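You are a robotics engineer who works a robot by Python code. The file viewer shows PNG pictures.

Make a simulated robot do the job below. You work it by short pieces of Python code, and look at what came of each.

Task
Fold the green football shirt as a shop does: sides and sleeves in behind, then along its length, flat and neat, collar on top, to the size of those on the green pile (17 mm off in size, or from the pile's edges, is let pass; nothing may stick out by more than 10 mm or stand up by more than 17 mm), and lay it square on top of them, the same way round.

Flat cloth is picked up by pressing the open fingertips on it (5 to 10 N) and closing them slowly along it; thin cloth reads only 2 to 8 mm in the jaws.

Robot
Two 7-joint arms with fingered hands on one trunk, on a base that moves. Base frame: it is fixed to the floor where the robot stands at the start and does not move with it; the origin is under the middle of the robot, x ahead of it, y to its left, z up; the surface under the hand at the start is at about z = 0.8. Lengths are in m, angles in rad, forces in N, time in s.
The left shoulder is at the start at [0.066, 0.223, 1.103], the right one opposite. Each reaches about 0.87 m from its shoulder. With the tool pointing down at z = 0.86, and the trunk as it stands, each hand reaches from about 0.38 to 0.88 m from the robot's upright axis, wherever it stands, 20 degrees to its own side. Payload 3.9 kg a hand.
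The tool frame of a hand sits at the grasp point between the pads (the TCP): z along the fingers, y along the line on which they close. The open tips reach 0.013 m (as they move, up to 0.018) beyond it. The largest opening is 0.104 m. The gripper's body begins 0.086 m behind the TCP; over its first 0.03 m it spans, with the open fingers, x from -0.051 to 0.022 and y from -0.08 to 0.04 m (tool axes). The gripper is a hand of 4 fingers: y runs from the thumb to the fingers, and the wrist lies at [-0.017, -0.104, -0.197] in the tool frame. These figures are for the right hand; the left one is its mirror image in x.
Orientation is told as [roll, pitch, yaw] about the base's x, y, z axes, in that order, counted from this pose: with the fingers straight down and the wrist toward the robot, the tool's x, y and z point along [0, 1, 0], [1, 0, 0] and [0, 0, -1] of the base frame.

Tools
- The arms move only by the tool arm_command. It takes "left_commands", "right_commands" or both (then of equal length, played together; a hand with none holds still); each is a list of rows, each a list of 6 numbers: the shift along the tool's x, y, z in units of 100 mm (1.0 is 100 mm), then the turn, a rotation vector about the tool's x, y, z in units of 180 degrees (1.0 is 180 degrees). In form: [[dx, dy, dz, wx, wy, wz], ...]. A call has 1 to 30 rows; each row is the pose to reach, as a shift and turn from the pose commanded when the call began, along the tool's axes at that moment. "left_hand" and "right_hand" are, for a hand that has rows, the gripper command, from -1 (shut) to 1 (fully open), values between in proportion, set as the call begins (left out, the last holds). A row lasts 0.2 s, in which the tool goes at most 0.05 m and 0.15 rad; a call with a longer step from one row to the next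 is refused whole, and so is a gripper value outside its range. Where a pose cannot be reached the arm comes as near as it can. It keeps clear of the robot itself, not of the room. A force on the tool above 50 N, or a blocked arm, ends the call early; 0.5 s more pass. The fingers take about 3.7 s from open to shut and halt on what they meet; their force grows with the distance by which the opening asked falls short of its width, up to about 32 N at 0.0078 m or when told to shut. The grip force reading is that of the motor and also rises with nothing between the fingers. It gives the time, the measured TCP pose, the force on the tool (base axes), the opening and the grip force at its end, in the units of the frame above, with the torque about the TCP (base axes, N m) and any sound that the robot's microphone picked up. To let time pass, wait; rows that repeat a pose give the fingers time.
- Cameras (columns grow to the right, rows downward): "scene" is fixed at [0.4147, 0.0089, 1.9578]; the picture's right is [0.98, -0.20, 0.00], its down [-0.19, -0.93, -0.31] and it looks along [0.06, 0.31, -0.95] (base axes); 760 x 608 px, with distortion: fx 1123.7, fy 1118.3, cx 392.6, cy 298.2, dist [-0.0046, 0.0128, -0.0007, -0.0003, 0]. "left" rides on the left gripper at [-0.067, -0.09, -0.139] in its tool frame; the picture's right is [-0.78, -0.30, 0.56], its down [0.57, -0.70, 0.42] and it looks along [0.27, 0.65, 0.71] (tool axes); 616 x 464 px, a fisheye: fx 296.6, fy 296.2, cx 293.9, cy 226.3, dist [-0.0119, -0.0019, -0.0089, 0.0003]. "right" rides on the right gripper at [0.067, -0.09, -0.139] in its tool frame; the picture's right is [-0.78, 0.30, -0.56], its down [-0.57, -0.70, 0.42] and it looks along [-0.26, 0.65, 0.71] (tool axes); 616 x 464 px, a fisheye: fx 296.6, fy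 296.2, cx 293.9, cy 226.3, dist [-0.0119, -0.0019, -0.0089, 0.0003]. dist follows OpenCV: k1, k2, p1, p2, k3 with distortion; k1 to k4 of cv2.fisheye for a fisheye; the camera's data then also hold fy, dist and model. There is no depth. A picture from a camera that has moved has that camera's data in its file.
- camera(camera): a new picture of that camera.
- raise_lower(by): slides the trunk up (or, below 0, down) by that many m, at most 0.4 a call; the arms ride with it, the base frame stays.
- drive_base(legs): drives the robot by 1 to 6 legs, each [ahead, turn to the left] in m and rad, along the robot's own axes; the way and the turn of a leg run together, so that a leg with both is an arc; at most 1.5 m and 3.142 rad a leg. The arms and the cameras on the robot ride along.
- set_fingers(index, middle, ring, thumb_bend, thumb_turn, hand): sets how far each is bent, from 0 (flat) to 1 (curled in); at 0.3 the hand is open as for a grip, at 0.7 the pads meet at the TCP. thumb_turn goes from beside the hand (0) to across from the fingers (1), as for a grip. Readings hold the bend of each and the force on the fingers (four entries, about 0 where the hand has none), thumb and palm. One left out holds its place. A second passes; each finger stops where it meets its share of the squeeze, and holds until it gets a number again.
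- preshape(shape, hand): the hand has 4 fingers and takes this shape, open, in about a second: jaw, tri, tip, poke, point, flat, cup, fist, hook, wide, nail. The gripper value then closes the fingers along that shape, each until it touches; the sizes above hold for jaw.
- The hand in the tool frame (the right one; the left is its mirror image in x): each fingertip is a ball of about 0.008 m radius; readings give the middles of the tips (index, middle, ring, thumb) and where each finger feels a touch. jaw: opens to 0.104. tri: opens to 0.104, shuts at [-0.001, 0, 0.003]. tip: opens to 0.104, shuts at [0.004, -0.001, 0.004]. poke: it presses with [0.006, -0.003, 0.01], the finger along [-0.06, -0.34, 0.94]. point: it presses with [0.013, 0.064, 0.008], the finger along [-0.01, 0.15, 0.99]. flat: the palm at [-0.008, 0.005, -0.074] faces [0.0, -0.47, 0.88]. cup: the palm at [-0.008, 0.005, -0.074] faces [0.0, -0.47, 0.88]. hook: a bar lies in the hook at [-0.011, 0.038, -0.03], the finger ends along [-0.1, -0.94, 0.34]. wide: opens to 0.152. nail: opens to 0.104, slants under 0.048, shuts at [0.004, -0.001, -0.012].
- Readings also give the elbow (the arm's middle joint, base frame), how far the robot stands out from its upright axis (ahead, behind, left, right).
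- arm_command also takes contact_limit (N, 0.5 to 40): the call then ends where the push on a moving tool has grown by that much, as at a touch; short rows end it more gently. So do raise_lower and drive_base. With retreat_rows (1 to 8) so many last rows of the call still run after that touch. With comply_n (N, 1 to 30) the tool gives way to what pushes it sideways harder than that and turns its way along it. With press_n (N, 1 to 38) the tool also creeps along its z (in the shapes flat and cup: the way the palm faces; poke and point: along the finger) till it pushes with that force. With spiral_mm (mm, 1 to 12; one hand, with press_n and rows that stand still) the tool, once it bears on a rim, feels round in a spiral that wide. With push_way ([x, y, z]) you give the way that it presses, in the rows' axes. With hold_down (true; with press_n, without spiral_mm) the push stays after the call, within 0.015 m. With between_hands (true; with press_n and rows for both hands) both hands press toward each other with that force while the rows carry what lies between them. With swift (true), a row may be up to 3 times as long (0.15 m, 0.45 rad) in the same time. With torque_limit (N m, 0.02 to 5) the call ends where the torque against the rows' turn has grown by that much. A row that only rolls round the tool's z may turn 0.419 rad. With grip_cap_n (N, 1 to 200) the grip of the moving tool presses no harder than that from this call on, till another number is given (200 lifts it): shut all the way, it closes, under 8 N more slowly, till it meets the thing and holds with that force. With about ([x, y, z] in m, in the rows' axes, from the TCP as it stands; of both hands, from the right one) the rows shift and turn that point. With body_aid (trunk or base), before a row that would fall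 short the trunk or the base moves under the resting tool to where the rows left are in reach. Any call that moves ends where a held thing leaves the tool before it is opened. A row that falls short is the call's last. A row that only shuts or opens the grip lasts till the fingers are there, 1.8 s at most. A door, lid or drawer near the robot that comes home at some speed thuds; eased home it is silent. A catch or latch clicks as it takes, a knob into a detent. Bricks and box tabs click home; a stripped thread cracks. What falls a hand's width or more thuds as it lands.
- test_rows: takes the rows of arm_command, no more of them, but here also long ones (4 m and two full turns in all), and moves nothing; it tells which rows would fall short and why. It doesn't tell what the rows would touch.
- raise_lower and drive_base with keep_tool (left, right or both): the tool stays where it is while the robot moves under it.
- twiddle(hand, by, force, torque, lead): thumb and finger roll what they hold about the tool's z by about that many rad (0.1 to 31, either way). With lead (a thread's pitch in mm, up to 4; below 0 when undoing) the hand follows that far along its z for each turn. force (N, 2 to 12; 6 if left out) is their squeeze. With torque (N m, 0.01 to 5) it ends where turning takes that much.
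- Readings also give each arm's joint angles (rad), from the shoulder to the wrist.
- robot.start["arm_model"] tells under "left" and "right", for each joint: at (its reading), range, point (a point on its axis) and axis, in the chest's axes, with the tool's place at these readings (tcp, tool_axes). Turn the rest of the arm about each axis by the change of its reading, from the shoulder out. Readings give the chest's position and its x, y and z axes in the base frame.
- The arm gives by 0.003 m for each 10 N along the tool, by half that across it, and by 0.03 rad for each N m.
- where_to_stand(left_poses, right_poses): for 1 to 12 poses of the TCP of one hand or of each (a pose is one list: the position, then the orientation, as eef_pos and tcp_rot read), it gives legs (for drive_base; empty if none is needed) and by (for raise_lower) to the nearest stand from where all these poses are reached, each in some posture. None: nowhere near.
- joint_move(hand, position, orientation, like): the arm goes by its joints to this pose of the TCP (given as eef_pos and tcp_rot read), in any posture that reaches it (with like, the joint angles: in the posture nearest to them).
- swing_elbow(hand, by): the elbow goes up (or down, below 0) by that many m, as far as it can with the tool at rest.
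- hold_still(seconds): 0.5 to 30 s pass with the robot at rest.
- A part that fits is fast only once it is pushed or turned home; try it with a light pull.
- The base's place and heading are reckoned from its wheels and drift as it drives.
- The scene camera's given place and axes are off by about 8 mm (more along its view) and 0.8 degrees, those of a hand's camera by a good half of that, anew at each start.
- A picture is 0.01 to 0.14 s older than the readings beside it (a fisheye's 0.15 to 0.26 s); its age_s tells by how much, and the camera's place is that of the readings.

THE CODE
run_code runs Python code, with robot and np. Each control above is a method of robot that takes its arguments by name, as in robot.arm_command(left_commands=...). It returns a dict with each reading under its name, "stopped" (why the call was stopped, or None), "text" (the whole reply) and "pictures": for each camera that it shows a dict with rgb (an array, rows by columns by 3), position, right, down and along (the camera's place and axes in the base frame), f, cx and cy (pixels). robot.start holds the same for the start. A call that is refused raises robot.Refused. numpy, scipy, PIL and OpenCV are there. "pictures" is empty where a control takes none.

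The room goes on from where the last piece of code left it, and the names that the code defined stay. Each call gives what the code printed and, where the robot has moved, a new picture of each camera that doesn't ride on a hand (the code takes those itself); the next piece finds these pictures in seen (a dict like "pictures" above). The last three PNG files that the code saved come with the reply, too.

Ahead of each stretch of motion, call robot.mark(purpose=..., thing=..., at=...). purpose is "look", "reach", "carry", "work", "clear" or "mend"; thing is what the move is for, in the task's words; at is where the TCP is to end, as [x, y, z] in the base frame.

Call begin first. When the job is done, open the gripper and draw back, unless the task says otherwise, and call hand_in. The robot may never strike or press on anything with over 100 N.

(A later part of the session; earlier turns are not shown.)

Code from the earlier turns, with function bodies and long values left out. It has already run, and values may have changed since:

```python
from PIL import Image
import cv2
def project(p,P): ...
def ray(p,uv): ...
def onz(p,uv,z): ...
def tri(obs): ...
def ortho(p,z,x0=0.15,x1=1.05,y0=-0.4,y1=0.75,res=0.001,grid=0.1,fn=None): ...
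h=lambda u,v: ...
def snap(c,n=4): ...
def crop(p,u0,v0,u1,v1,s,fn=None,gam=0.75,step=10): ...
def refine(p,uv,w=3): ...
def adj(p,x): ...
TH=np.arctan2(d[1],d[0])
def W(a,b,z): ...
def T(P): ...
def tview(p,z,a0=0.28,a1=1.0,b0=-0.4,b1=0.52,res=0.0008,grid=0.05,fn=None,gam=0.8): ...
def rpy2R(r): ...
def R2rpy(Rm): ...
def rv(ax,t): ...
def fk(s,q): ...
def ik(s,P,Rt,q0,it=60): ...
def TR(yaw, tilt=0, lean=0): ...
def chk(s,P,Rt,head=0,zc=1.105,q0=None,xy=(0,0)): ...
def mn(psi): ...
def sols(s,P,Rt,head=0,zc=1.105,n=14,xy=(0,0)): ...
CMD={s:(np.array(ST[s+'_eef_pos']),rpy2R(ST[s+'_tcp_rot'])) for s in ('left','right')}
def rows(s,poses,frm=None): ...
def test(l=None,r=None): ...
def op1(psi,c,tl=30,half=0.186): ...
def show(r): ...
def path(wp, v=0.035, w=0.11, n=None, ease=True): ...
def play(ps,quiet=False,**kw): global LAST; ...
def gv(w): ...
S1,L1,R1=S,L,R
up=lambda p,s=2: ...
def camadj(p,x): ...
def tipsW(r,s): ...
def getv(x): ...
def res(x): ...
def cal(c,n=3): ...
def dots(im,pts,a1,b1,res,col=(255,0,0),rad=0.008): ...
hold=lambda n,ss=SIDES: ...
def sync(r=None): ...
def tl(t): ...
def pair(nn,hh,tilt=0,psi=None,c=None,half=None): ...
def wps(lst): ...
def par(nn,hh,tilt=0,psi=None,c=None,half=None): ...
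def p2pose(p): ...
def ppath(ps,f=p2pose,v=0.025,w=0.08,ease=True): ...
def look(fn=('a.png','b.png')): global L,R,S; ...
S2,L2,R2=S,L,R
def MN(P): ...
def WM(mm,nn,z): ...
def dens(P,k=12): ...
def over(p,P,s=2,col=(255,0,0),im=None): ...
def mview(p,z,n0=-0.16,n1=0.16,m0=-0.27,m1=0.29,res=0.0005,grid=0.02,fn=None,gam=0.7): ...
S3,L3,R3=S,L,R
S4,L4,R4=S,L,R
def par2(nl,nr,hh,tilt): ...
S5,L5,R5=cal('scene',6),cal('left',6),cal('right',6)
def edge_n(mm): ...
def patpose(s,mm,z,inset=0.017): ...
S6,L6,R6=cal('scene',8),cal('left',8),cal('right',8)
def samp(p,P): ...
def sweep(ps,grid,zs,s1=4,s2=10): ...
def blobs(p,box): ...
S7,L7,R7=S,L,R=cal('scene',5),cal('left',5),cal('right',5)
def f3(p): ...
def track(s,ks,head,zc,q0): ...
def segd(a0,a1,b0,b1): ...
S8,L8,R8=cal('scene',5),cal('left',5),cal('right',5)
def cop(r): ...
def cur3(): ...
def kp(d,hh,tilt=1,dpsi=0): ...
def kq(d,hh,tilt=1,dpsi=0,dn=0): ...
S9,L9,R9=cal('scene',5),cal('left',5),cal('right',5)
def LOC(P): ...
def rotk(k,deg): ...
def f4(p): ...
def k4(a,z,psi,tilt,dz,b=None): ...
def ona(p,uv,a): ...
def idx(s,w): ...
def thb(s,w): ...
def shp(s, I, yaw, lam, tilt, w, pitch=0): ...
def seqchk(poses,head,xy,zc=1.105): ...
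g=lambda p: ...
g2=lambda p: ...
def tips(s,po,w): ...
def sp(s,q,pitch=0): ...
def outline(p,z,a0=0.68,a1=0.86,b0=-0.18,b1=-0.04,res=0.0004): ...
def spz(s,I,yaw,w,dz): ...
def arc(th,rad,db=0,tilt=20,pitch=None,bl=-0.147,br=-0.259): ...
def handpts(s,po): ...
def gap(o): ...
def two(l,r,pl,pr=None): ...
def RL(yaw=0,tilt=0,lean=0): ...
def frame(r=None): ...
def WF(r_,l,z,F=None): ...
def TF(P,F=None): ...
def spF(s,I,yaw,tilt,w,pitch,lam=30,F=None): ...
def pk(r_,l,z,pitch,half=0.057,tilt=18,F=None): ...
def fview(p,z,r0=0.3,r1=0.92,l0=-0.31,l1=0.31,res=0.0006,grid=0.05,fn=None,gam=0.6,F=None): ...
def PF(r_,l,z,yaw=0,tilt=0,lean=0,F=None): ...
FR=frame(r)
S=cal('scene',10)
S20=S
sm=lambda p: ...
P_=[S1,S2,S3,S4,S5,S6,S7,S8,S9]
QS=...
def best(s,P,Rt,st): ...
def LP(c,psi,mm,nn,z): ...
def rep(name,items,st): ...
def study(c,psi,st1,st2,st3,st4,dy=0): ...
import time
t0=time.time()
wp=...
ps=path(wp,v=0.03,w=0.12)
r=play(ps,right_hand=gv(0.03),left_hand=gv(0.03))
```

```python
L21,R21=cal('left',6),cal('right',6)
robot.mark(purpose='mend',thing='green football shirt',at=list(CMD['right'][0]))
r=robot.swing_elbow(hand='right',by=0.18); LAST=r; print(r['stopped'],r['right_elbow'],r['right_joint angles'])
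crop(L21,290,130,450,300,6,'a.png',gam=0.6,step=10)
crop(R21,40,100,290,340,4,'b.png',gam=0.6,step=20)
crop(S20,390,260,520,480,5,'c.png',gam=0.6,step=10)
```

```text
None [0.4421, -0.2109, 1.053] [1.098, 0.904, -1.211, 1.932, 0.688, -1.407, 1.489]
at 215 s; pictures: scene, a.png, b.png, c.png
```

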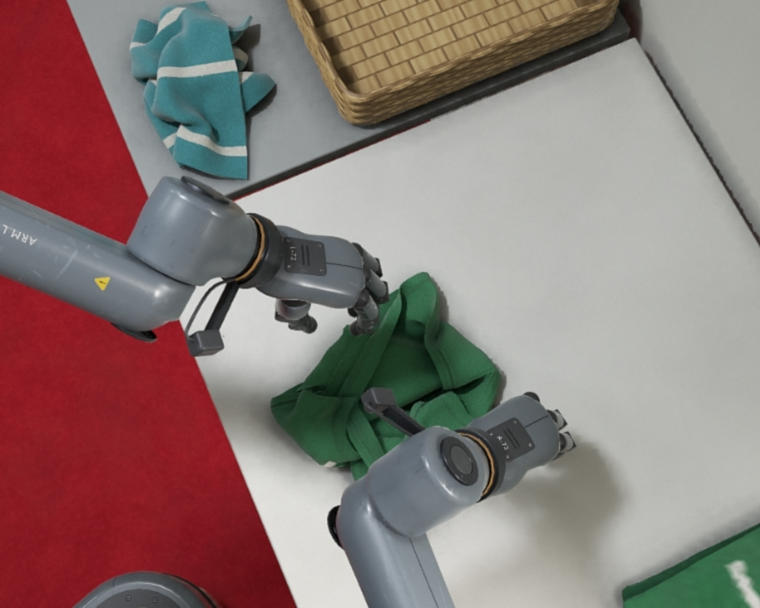

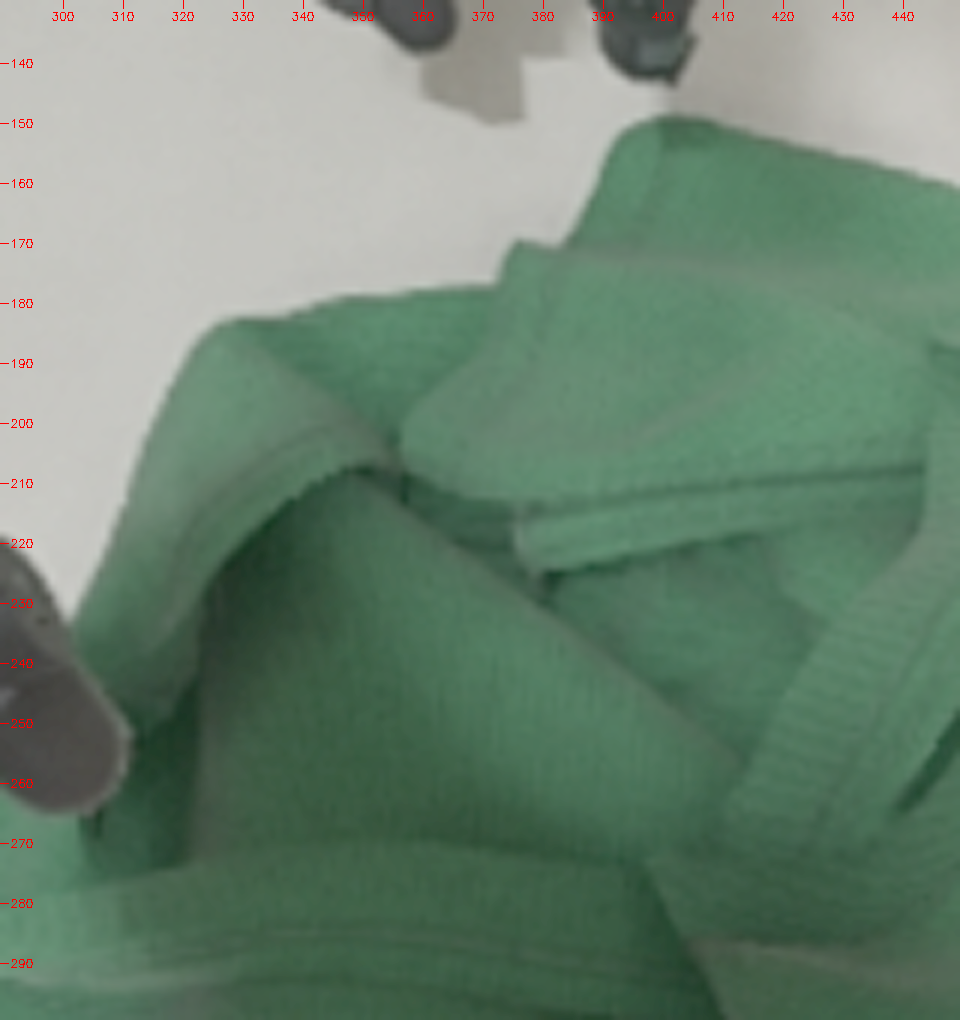

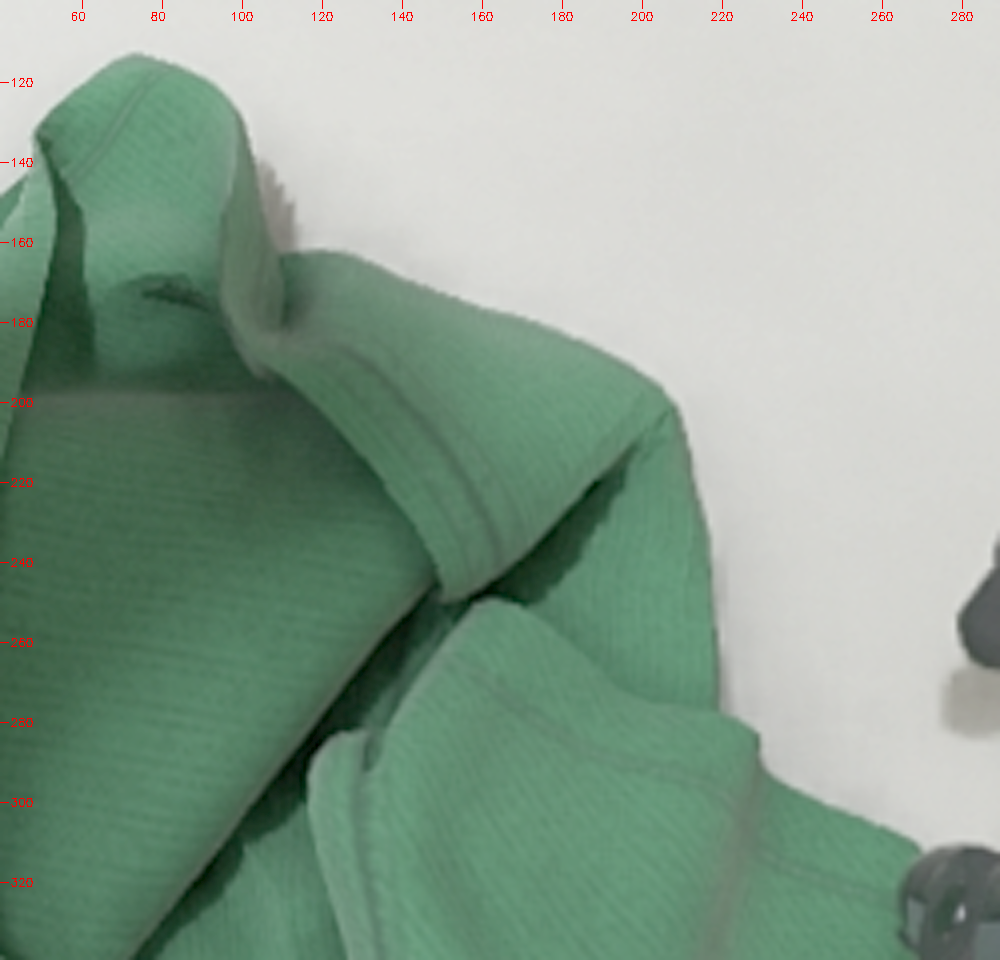

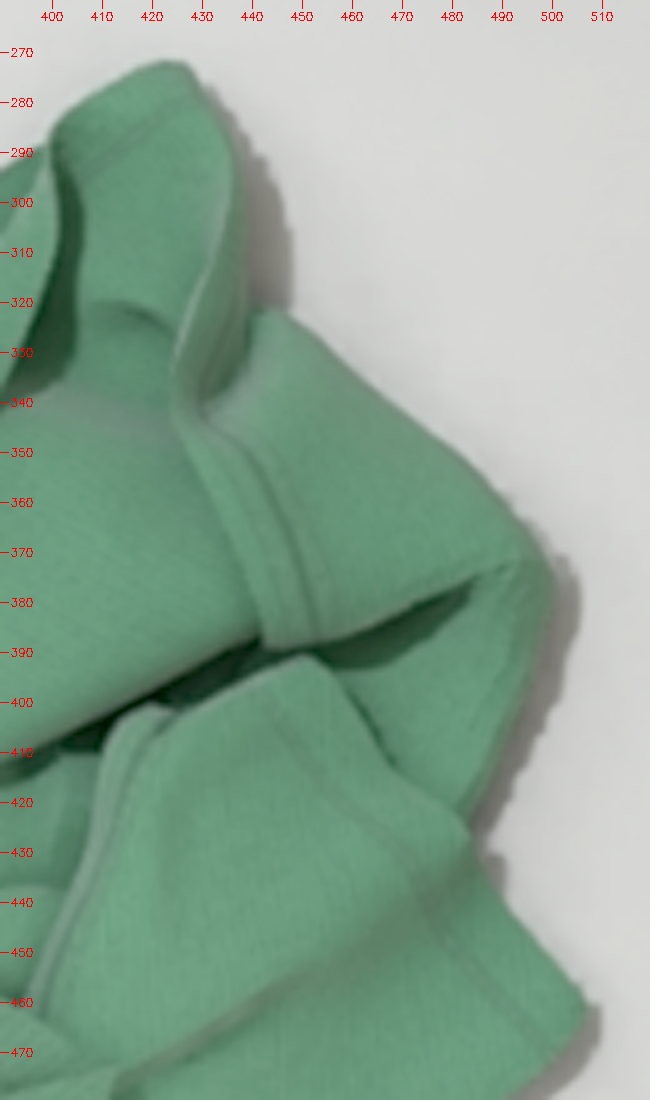

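```python
for nm,o in dict(corner=[(L21,(356,207)),(R21,(151,250)),(S20,(443,389))],cornerLR=[(L21,(356,207)),(R21,(151,250))],
   cuffmid=[(L21,(376,169.5)),(R21,(229,284)),(S20,(483,424))],cuffmidLR=[(L21,(376,169.5)),(R21,(229,284))],
   cufflow=[(L21,(357,201)),(R21,(162,249)),(S20,(450,391))],
   seamend=[(L21,(326,185)),(R21,(206,200)),(S20,(494,370))],
   armpit=[(L21,(377,219)),(R21,(121,286)),(S20,(416,402))],
   kink=[(R21,(106,190)),(S20,(427,342))],Ktop=[(R21,(74,113)),(S20,(424,272))],kink2=[(R21,(49,133)),(S20,(400,286))],
   tip=[(L21,(395,151)),(S20,(507,460))],collarR=[(R21,(183,408)),(L21,(444,187))]).items():
    X,e=tri(o);print(nm,TF(X).round(4),np.round(e,4))
ims=[np.array(fview(p,0.812,0.54,0.70,-0.13,0.13,0.0003,0.02)) for p in (S20,R21,L21)]
Image.fromarray(np.vstack(ims)).save('a.png')
```

```text
corner [ 0.6083 -0.0062  0.833 ] [0.001  0.002  0.0012]
cornerLR [ 0.6112 -0.0078  0.8279] [0.0008 0.0008]
cuffmid [ 0.6131 -0.0608  0.8272] [0.0021 0.0022 0.0025]
cuffmidLR [ 0.6174 -0.0663  0.8172] [0.0004 0.0004]
cufflow [ 0.6116 -0.0127  0.8332] [0.0019 0.002  0.0012]
seamend [ 0.6622 -0.0255  0.8293] [0.0017 0.0025 0.0011]
armpit [0.5785 0.0014 0.8357] [0.0009 0.0025 0.0018]
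kink [0.6287 0.0391 0.8378] [0.0035 0.0035]
Ktop [0.6822 0.1055 0.8218] [0.0013 0.0013]
kink2 [0.6528 0.1096 0.8232] [0.0023 0.0023]
tip [ 0.6093 -0.1019  0.8122] [0.0013 0.0013]
collarR [ 0.5278 -0.0542  0.8312] [0.0002 0.0002]
at 215 s; pictures: a.png
```

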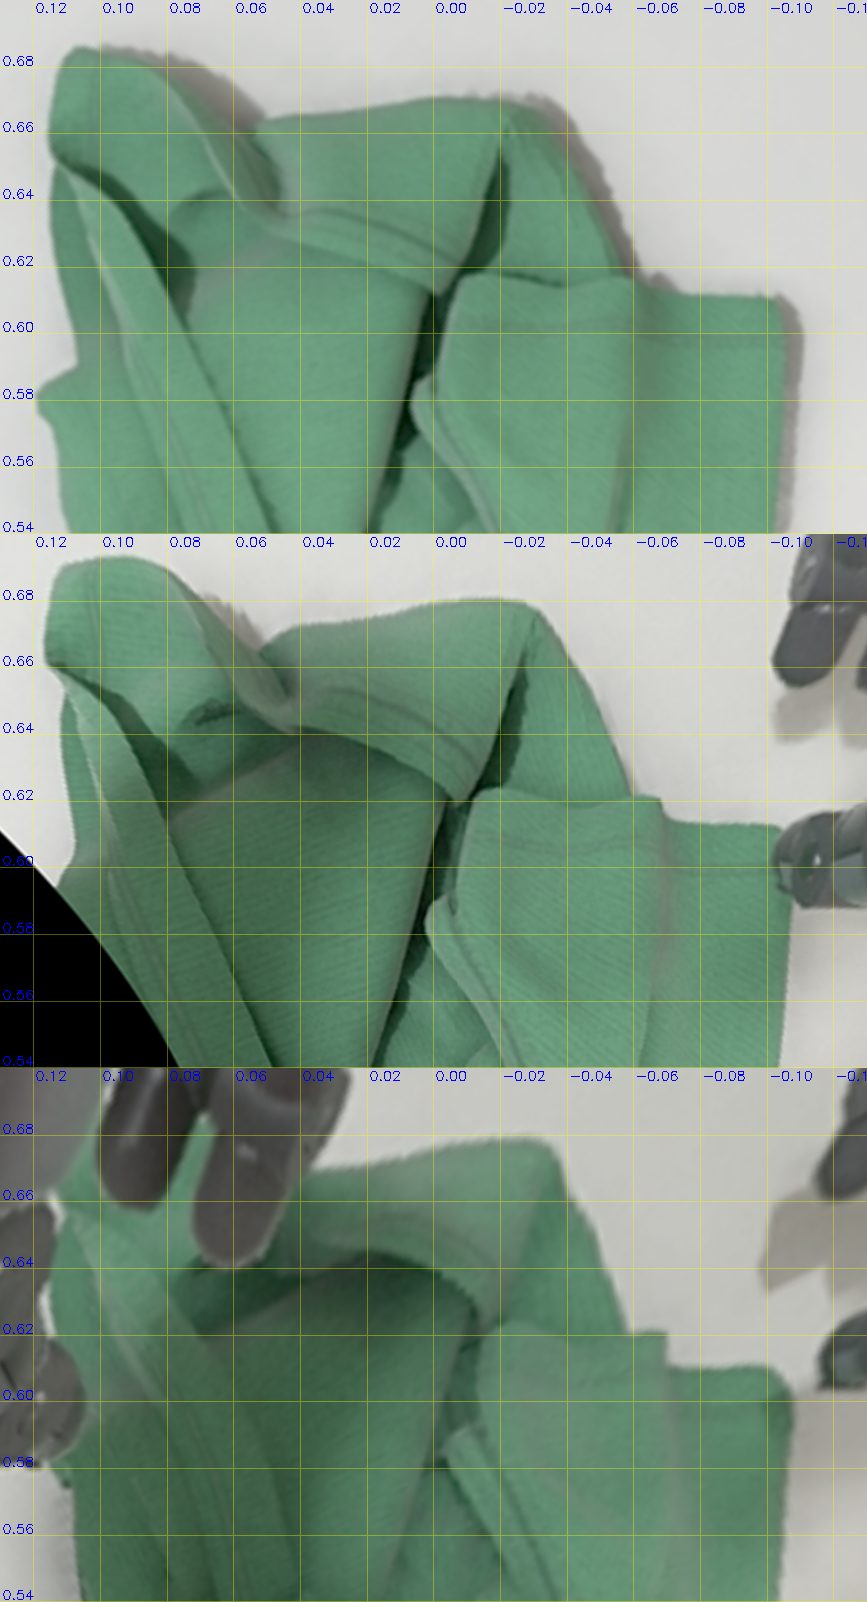

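```python
rr,ll=np.meshgrid(np.arange(0.68,0.56,-0.0005),np.arange(0.07,-0.05,-0.0005),indexing='ij')
grid=np.stack([FR[0]+np.cos(FR[2])*rr-np.sin(FR[2])*ll,FR[1]+np.sin(FR[2])*rr+np.cos(FR[2])*ll,0*rr],-1)
Z,C_=sweep([L21,R21],grid,np.arange(0.80,0.86,0.001),5,9)
np.set_printoptions(linewidth=200,suppress=True)
print(ll[0,10::20].round(3))
for i in range(10,240,20): print(round(rr[i,0],3),' '.join(f'{Z[i,j]:.3f}' if C_[i,j]>0.55 else '  -  ' for j in range(10,240,20)))
def pinch(sides,n=7,nrows=8):
    r=play(hold(4,sides),quiet=True,press_n=n)
    print('pressed',[(TF(r[s+'_eef_pos']).round(4),r[s+'_contact_force']) for s in sides],r['stopped'])
    r=play(hold(nrows,sides),quiet=True,press_n=n,**{s+'_hand':-1 for s in sides})
    print('closed',[(TF(r[s+'_eef_pos']).round(4),r[s+'_contact_force'],r[s+'_gripper_width']) for s in sides],r['stopped'])
    return r
def short(r): print([l for l in r['text'].split('\n') if 'reach' in l],r['stopped'])
g=PF(0.6125,-0.096,0.820,-10,0,0)
robot.mark(purpose='mend',thing='green football shirt',at=list(g[0]))
r=play(path({'right':[g]},v=0.012),quiet=True); short(r)
r=pinch(['right'])
ps=path({'right':[PF(0.61,-0.098,0.845,-5,0,-3),PF(0.595,-0.112,0.885,30,5,-22)]},v=0.015,w=0.12)
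robot.mark(purpose='mend',thing='green football shirt',at=list(ps['right'][-1][0]))
r=play(ps); short(r); look()
```

```text
[ 0.065  0.055  0.045  0.035  0.025  0.015  0.005 -0.005 -0.015 -0.025 -0.035 -0.045]
0.675   -     -     -     -     -     -     -     -     -   0.814 0.817 0.817
0.665   -     -     -     -     -     -     -     -     -     -     -   0.811
0.655   -     -     -     -     -     -     -     -     -     -     -   0.811
0.645   -     -     -     -     -     -     -     -     -     -     -   0.811
0.635   -     -     -     -   0.835 0.837 0.836   -   0.828   -     -     -  
0.625   -     -     -     -   0.836 0.837 0.837   -     -     -     -     -  
0.615   -     -   0.834   -   0.837 0.837 0.836   -     -     -   0.813   -  
0.605 0.834 0.842   -     -     -     -   0.824 0.825 0.822   -     -     -  
0.595   -     -     -     -     -     -   0.823   -   0.826   -     -     -  
0.585   -     -     -     -     -   0.822 0.823   -     -     -     -     -  
0.575   -   0.836   -     -     -   0.821   -     -   0.807   -     -     -  
0.565   -   0.834 0.834   -     -   0.819   -     -   0.831   -     -     -  
[] None
pressed [(array([ 0.613 , -0.095 ,  0.8167]), [-0.1, -0.4, 7.8])] None
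closed [(array([ 0.6128, -0.095 ,  0.8162]), [0.5, 0.3, 6.6], 0.0)] None
t 223.4 stopped None
left [0.468  0.2324 0.9299] rot [-5.  -0.2 -5.3] F [0.0, 0.0, 0.4] w 0.0284 g 0.0 ff [0.0, 0.0, 0.1, 0.0, 0.1, 0.0]
right [0.5686 0.0408 0.881 ] rot [22.  -5.1 59.7] F [0.1, 0.3, -0.2] w 0.0 g 14.2 ff [0.1, 0.0, 0.0, 0.0, 0.0, 0.0]
[] None
at 223 s; pictures: scene, a.png, b.png
```

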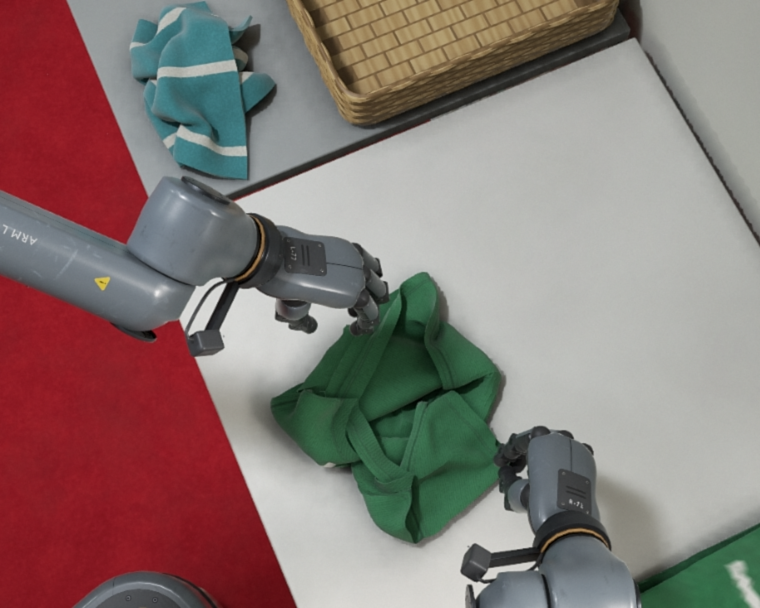

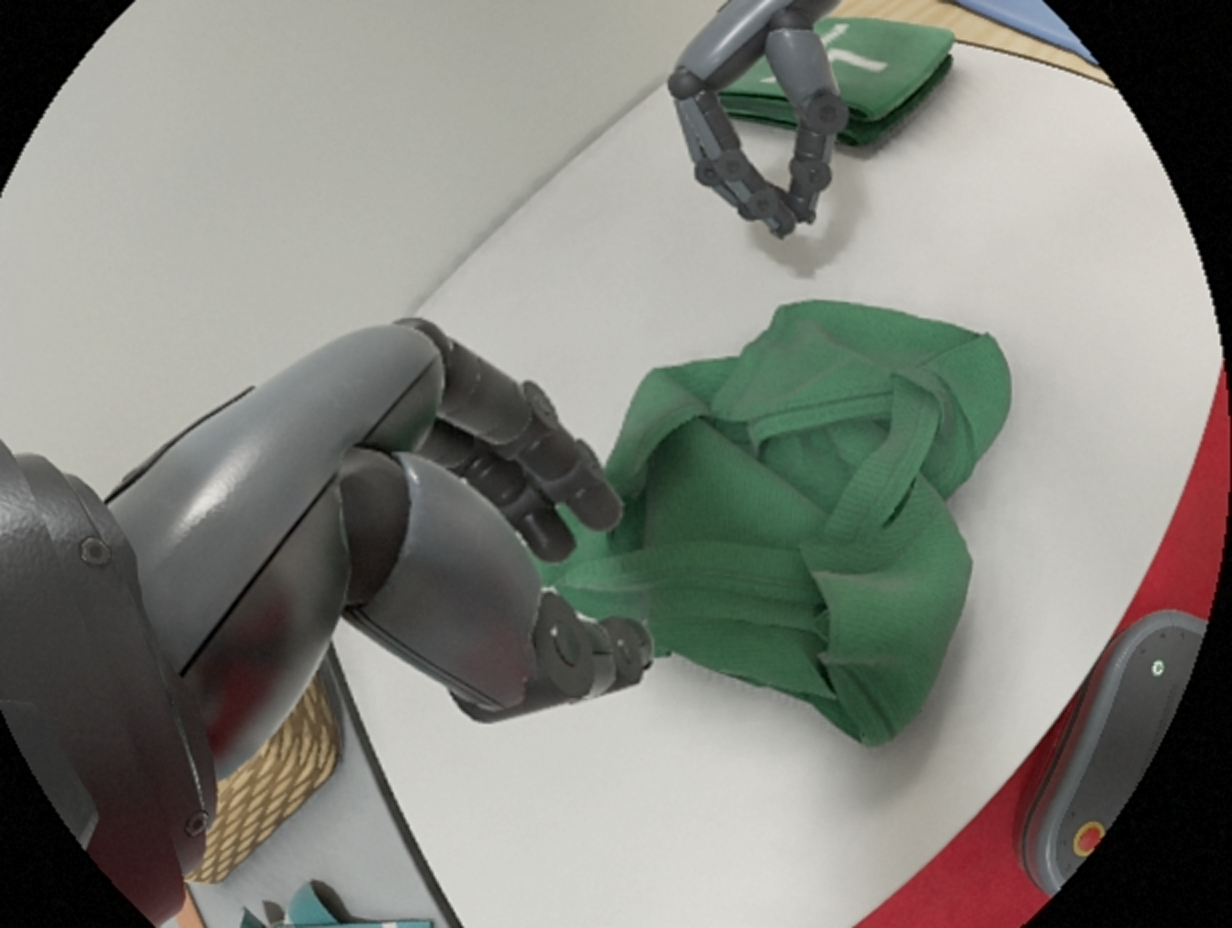

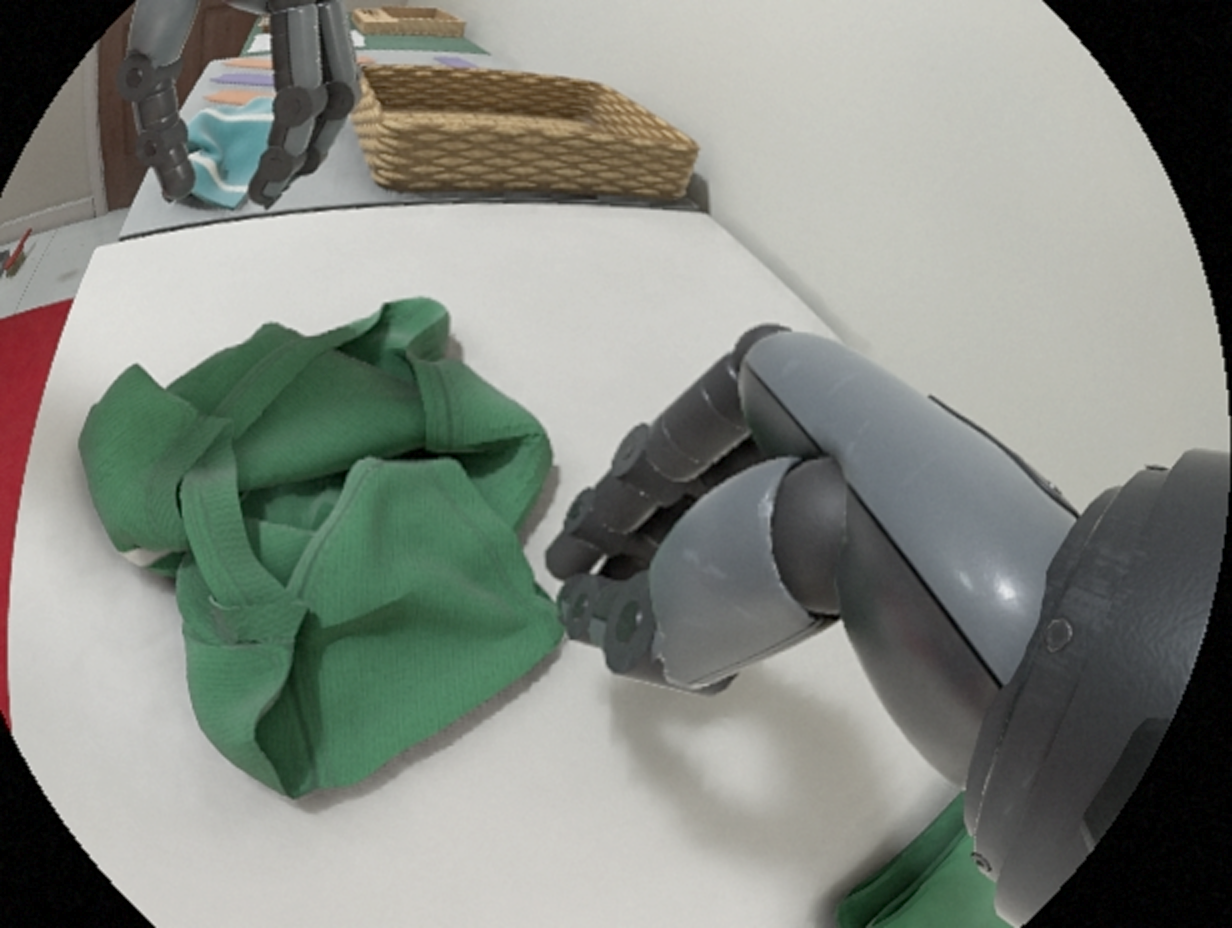

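```python
S22=cal('scene',8);L22,R22=cal('left',6),cal('right',6)
ims=[np.array(fview(p,0.812,0.50,0.68,-0.13,0.06,0.0003,0.02)) for p in (S22,R22)]
Image.fromarray(np.hstack(ims)).save('a.png')
crop(R22,150,190,300,350,6,'b.png',gam=0.6)
print(LAST['right_fingertips'],LAST['right_grip_force'])
```

```text
[[0.0079, 0.0043, 0.0036], [-0.0108, 0.0054, 0.0036], [-0.0289, 0.0036, 0.0005], [-0.0018, -0.0058, 0.0013]] 14.2
at 223 s; pictures: a.png, b.png
```

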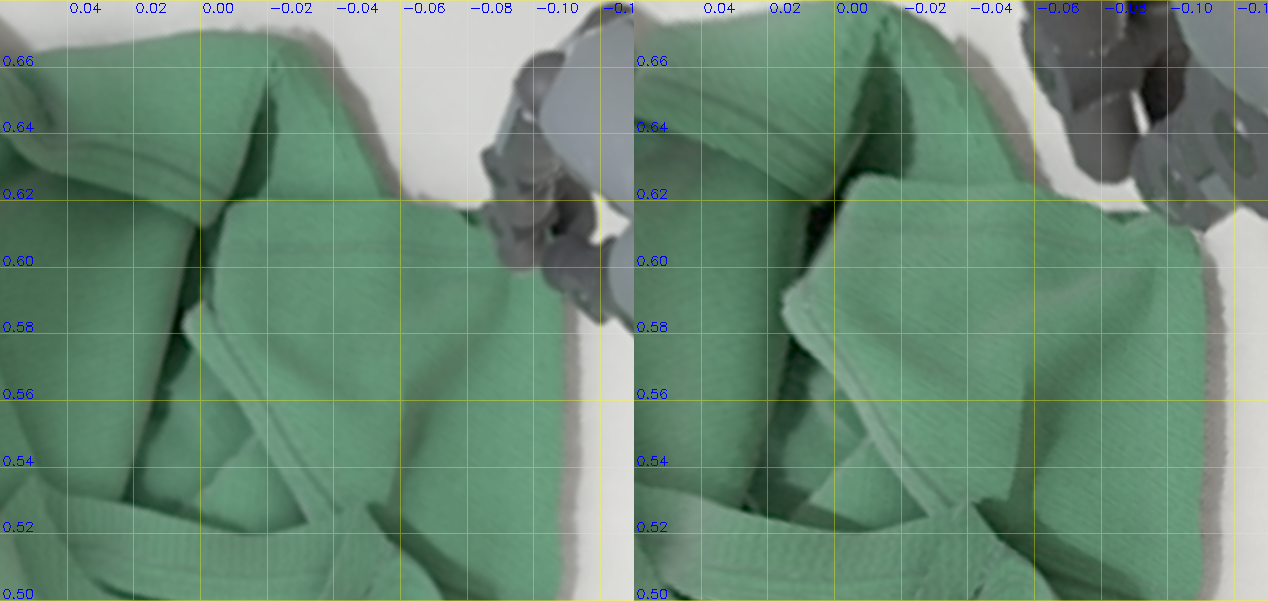

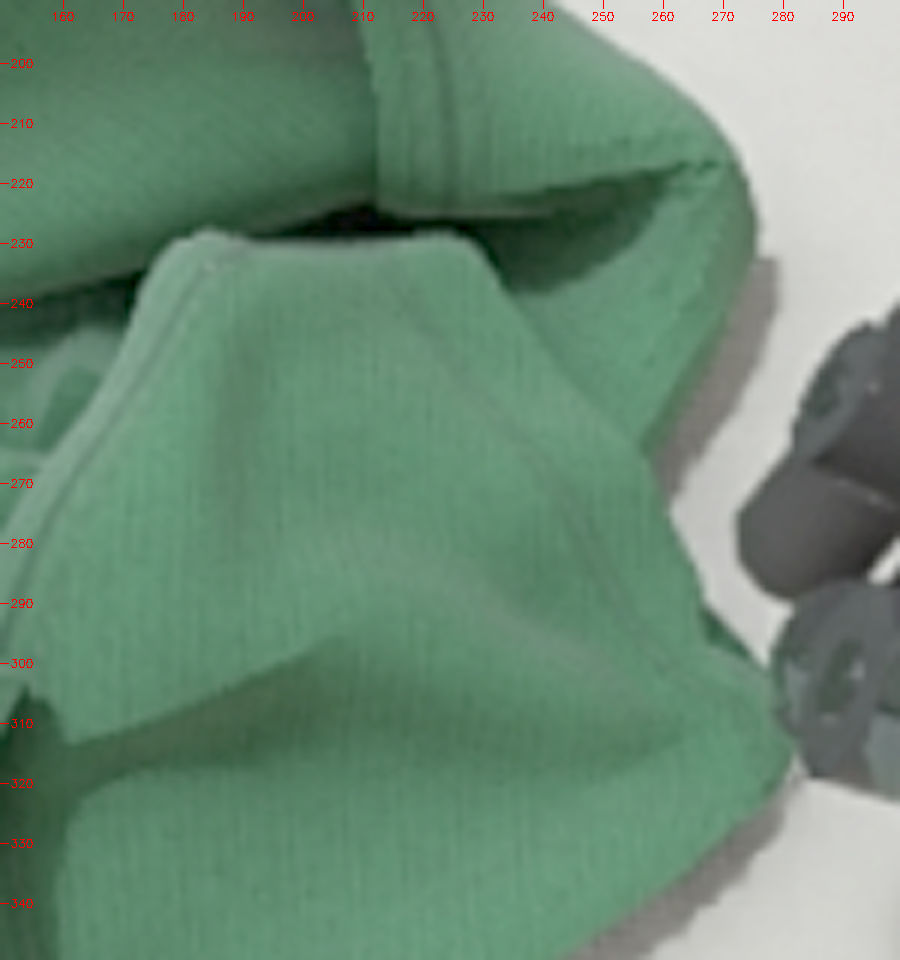

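```python
ps=path({'right':[PF(0.595,-0.097,0.85,-3,0,-3),PF(0.5945,-0.096,0.820,-5,0,0)]},v=0.014,w=0.11)
robot.mark(purpose='mend',thing='green football shirt',at=list(ps['right'][-1][0]))
r=play(ps,quiet=True,right_hand=gv(0.036)); short(r); print(len(ps['right']),r['right_gripper_width'])
r=pinch(['right'],nrows=9); print(r['right_grip_force'])
ps=path({'right':[PF(0.594,-0.098,0.845,0,0,-3),PF(0.585,-0.112,0.88,30,5,-22)]},v=0.015,w=0.12)
robot.mark(purpose='mend',thing='green football shirt',at=list(ps['right'][-1][0]))
r=play(ps); short(r); look()
```

```text
[] None
11 0.0377
pressed [(array([ 0.5946, -0.0959,  0.817 ]), [0.3, -0.7, 7.9])] None
closed [(array([ 0.5943, -0.0955,  0.8171]), [-0.9, 0.6, 6.8], 0.0)] None
32.2
t 233.6 stopped None
left [0.4681 0.2327 0.9299] rot [-5.  -0.2 -5.3] F [0.0, 0.0, 0.5] w 0.0284 g 0.0 ff [0.1, 0.0, 0.0, 0.0, 0.0, 0.0]
right [0.5592 0.0379 0.8755] rot [22.  -5.2 59.7] F [0.2, 0.3, -0.5] w 0.0 g 32.3 ff [0.1, 0.0, 0.0, 0.0, 0.1, 0.0]
[] None
at 234 s; pictures: scene, a.png, b.png
```

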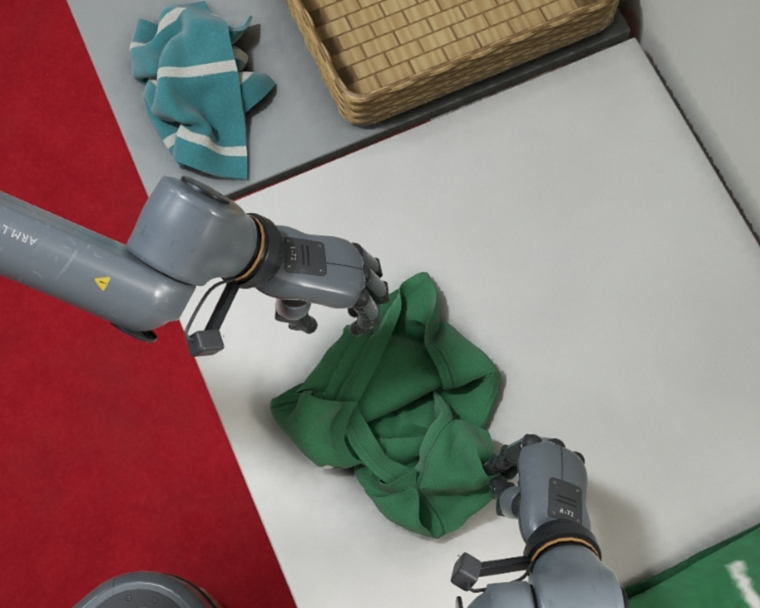

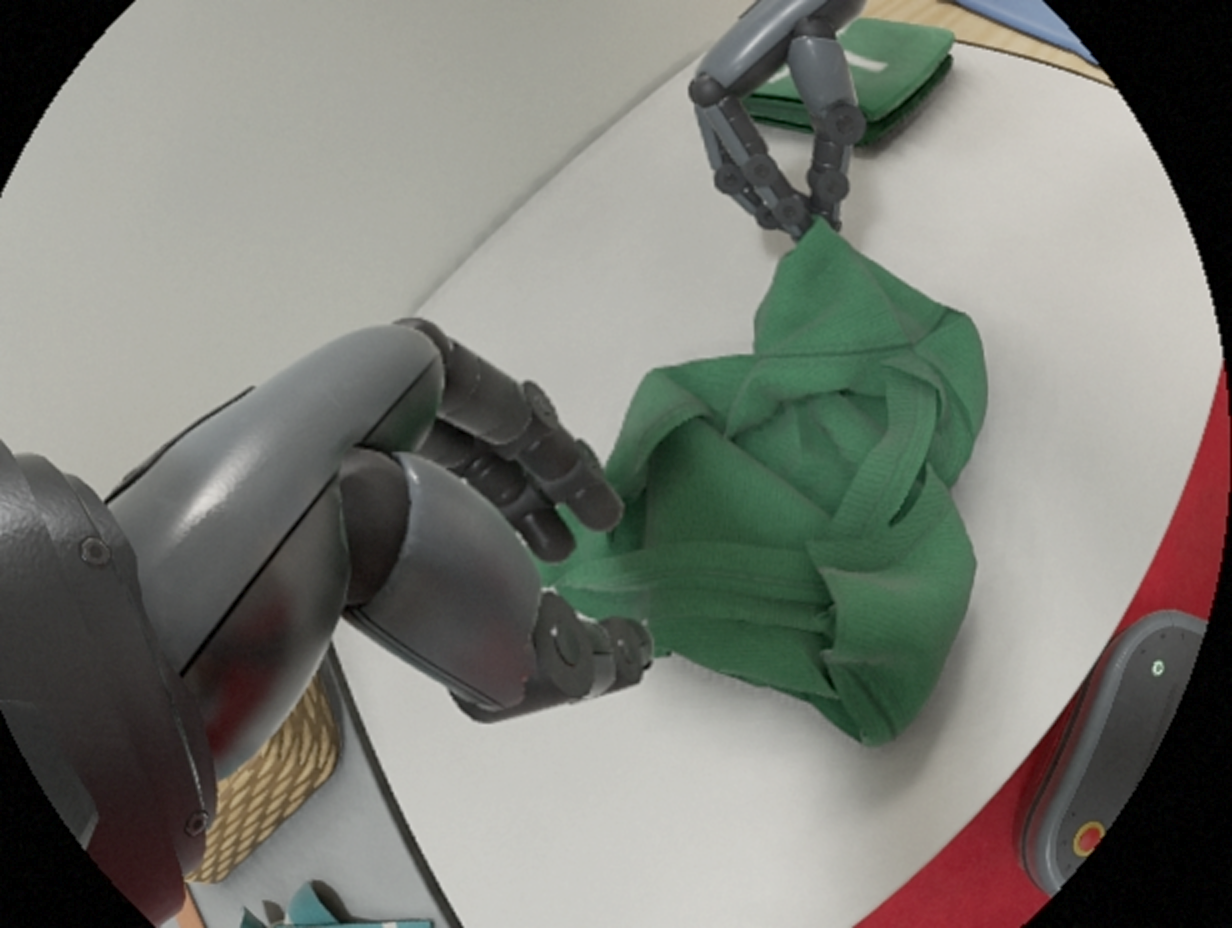

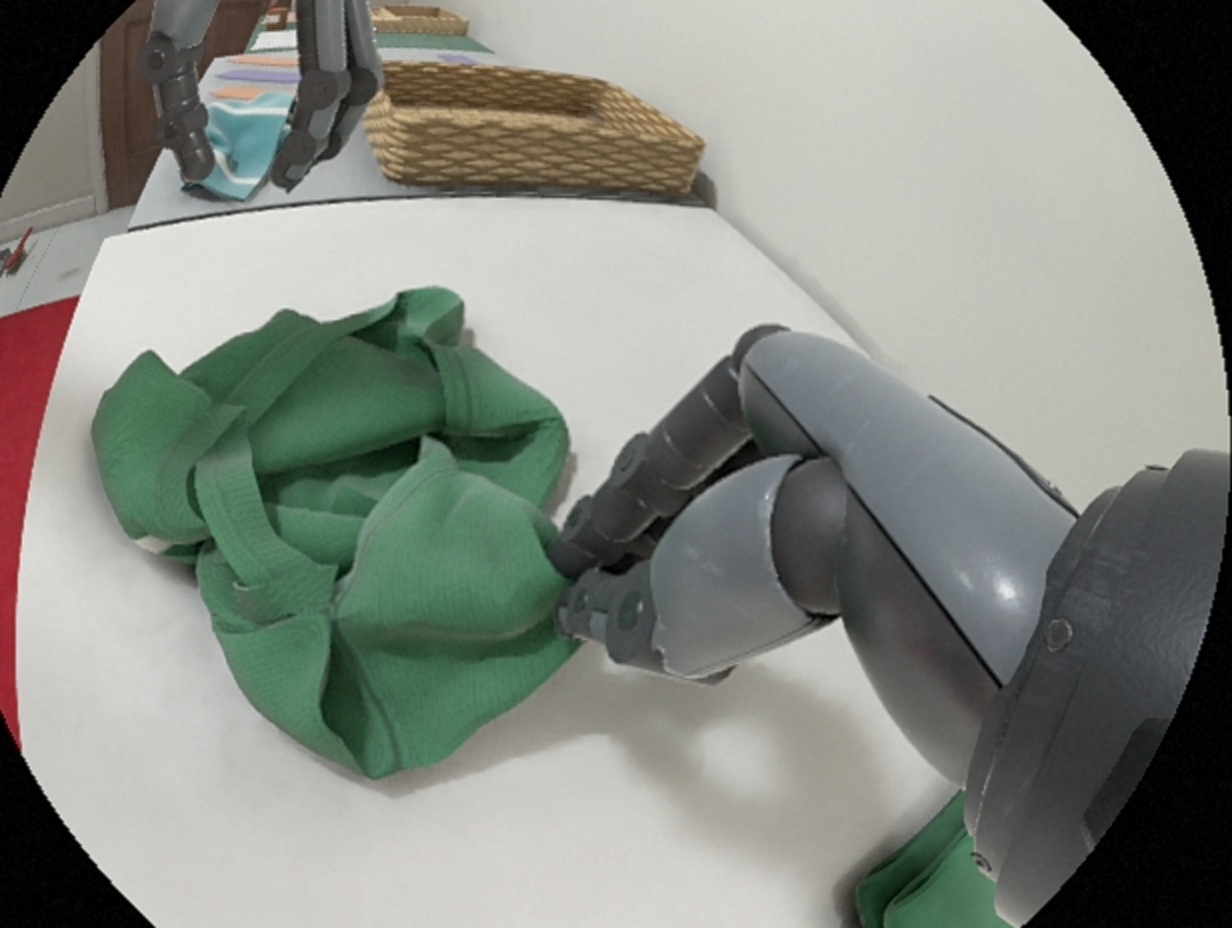

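```python
sync()
ps=path({'left':[PF(0.615,0.03,0.895,-10,0,2),PF(0.632,0.007,0.86,0,0,0),PF(0.632,0.006,0.8405,0,0,0)]},v=0.018,w=0.11)
print(test(ps['left'])[:100])
robot.mark(purpose='mend',thing='green football shirt',at=list(ps['left'][-1][0]))
r=play(ps,quiet=True,left_hand=gv(0.044)); short(r); show(r)
print(TF(tipsW(r,'left')).round(4))
look()
```

```text
every row is in reach
left fingertips at the last pose, as now bent (base frame): [[0.543, 0.289, 0.
[] None
t 236.7 stopped None
left [0.5691 0.1659 0.8401] rot [ 0.   0.1 29.6] F [0.0, -0.1, 0.7] w 0.0416 g 0.0 ff [0.0, 0.0, 0.0, 0.0, 0.1, 0.0]
right [0.5593 0.0379 0.8746] rot [22.  -5.2 59.6] F [0.1, 0.3, -0.5] w 0.0 g 32.0 ff [0.0, 0.0, 0.0, 0.2, 0.0, 0.0]
[[ 0.661  -0.0021  0.8365]
 [ 0.6618  0.0168  0.836 ]
 [ 0.6626  0.038   0.84  ]
 [ 0.6019  0.0061  0.8373]]
at 237 s; pictures: scene, a.png, b.png
```

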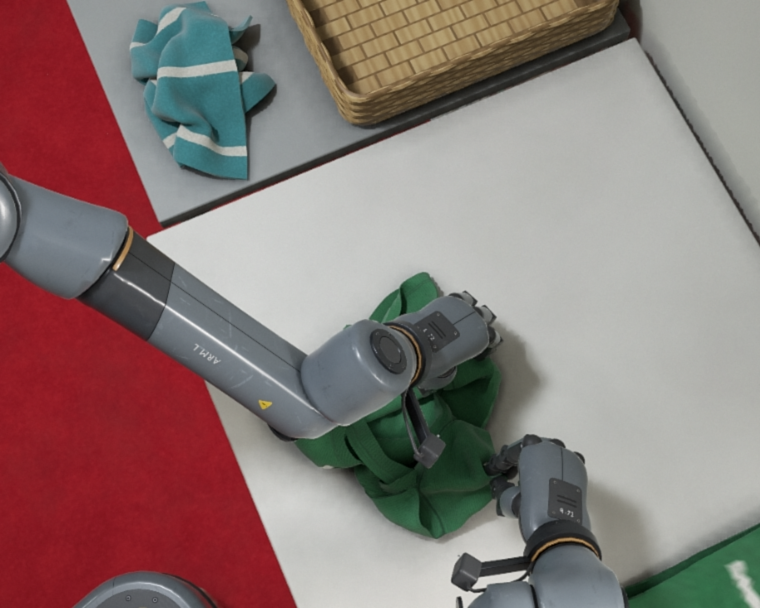

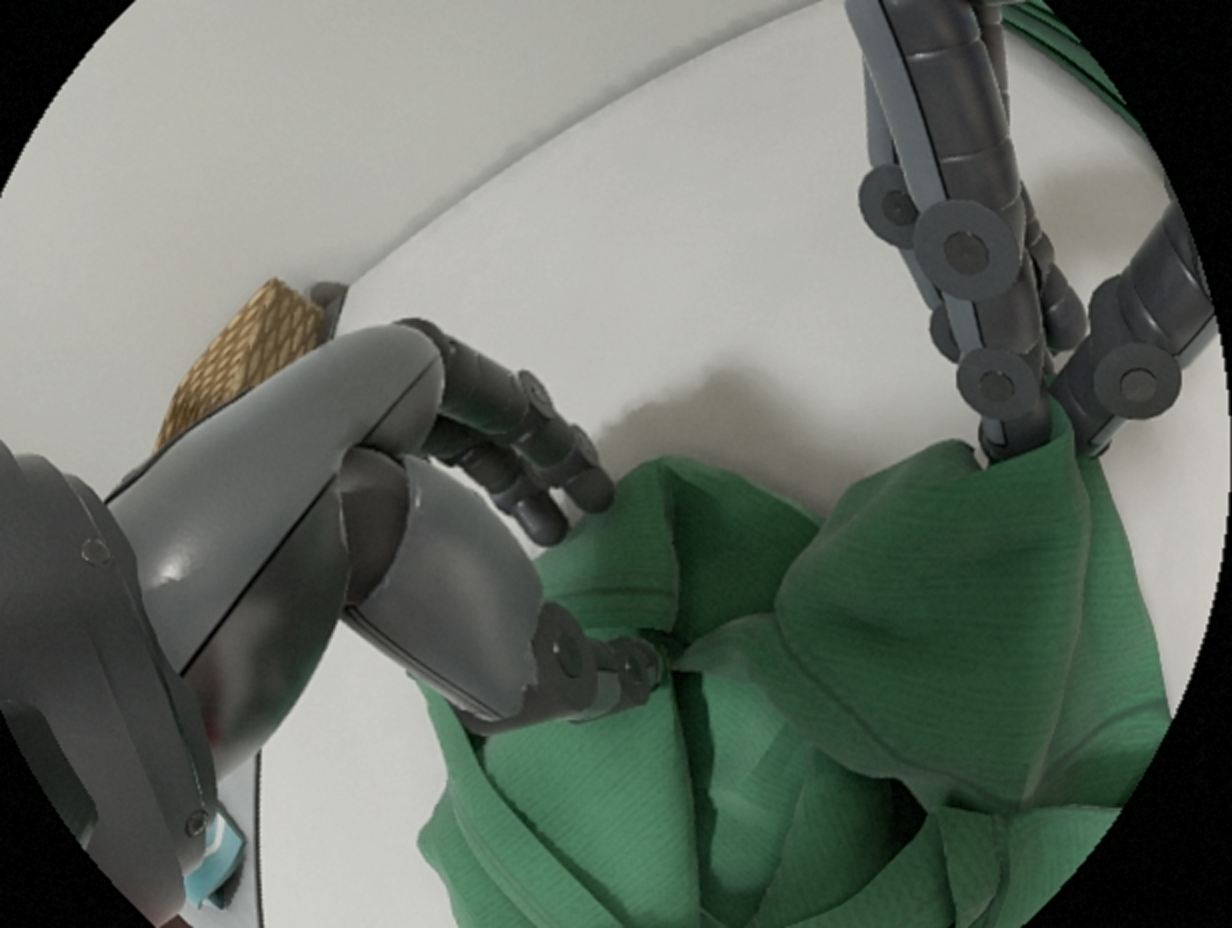

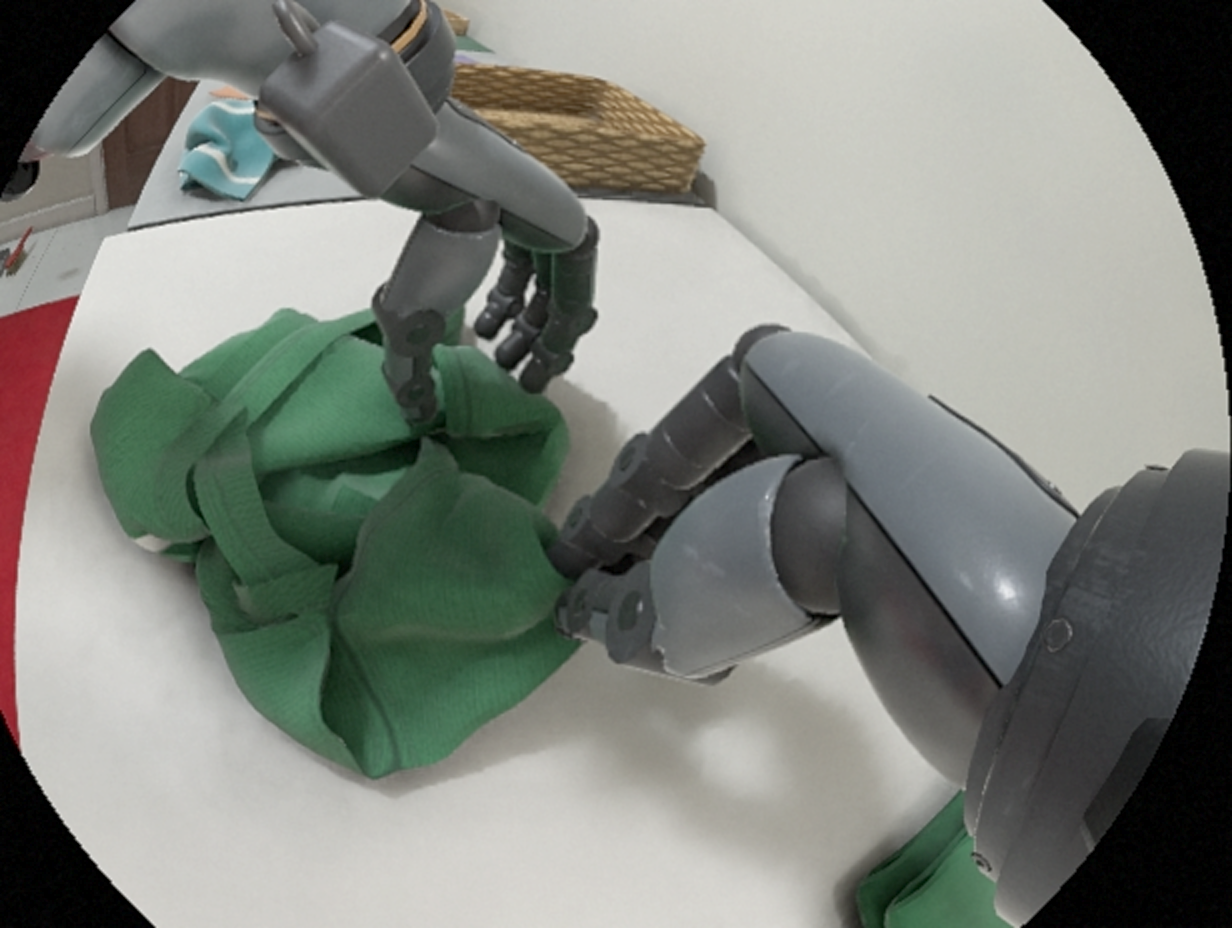

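```python
g=PF(0.632,0.006,0.838,0,0,0)
robot.mark(purpose='mend',thing='green football shirt',at=list(g[0]))
r=play({'left':[g]*9},quiet=True,left_hand=-1); print(r['left_gripper_width'],r['left_grip_force'],r['stopped'])
ps=path({'left':[PF(0.635,0.01,0.87,0,0,2),PF(0.645,0.03,0.915,-5,5,6)],'right':[PF(0.585,-0.116,0.91,28,7,-20),PF(0.585,-0.12,0.95,25,10,-18)]},v=0.02)
robot.mark(purpose='mend',thing='green football shirt',at=list(ps['left'][-1][0]))
r=play(ps); short(r); look()
```

```text
0.0 31.8 None
t 240.8 stopped None
left [0.5743 0.1922 0.9144] rot [-5.8 -4.9 24.8] F [0.6, -0.2, 0.3] w 0.0 g 32.0 ff [0.0, 0.0, 0.1, 0.0, 0.0, 0.0]
right [0.561  0.0317 0.9493] rot [17.9 -9.6 54.7] F [0.2, 0.2, -0.4] w 0.0 g 32.3 ff [0.0, 0.1, 0.0, 0.0, 0.0, 0.1]
[] None
at 242 s; pictures: scene, a.png, b.png
```

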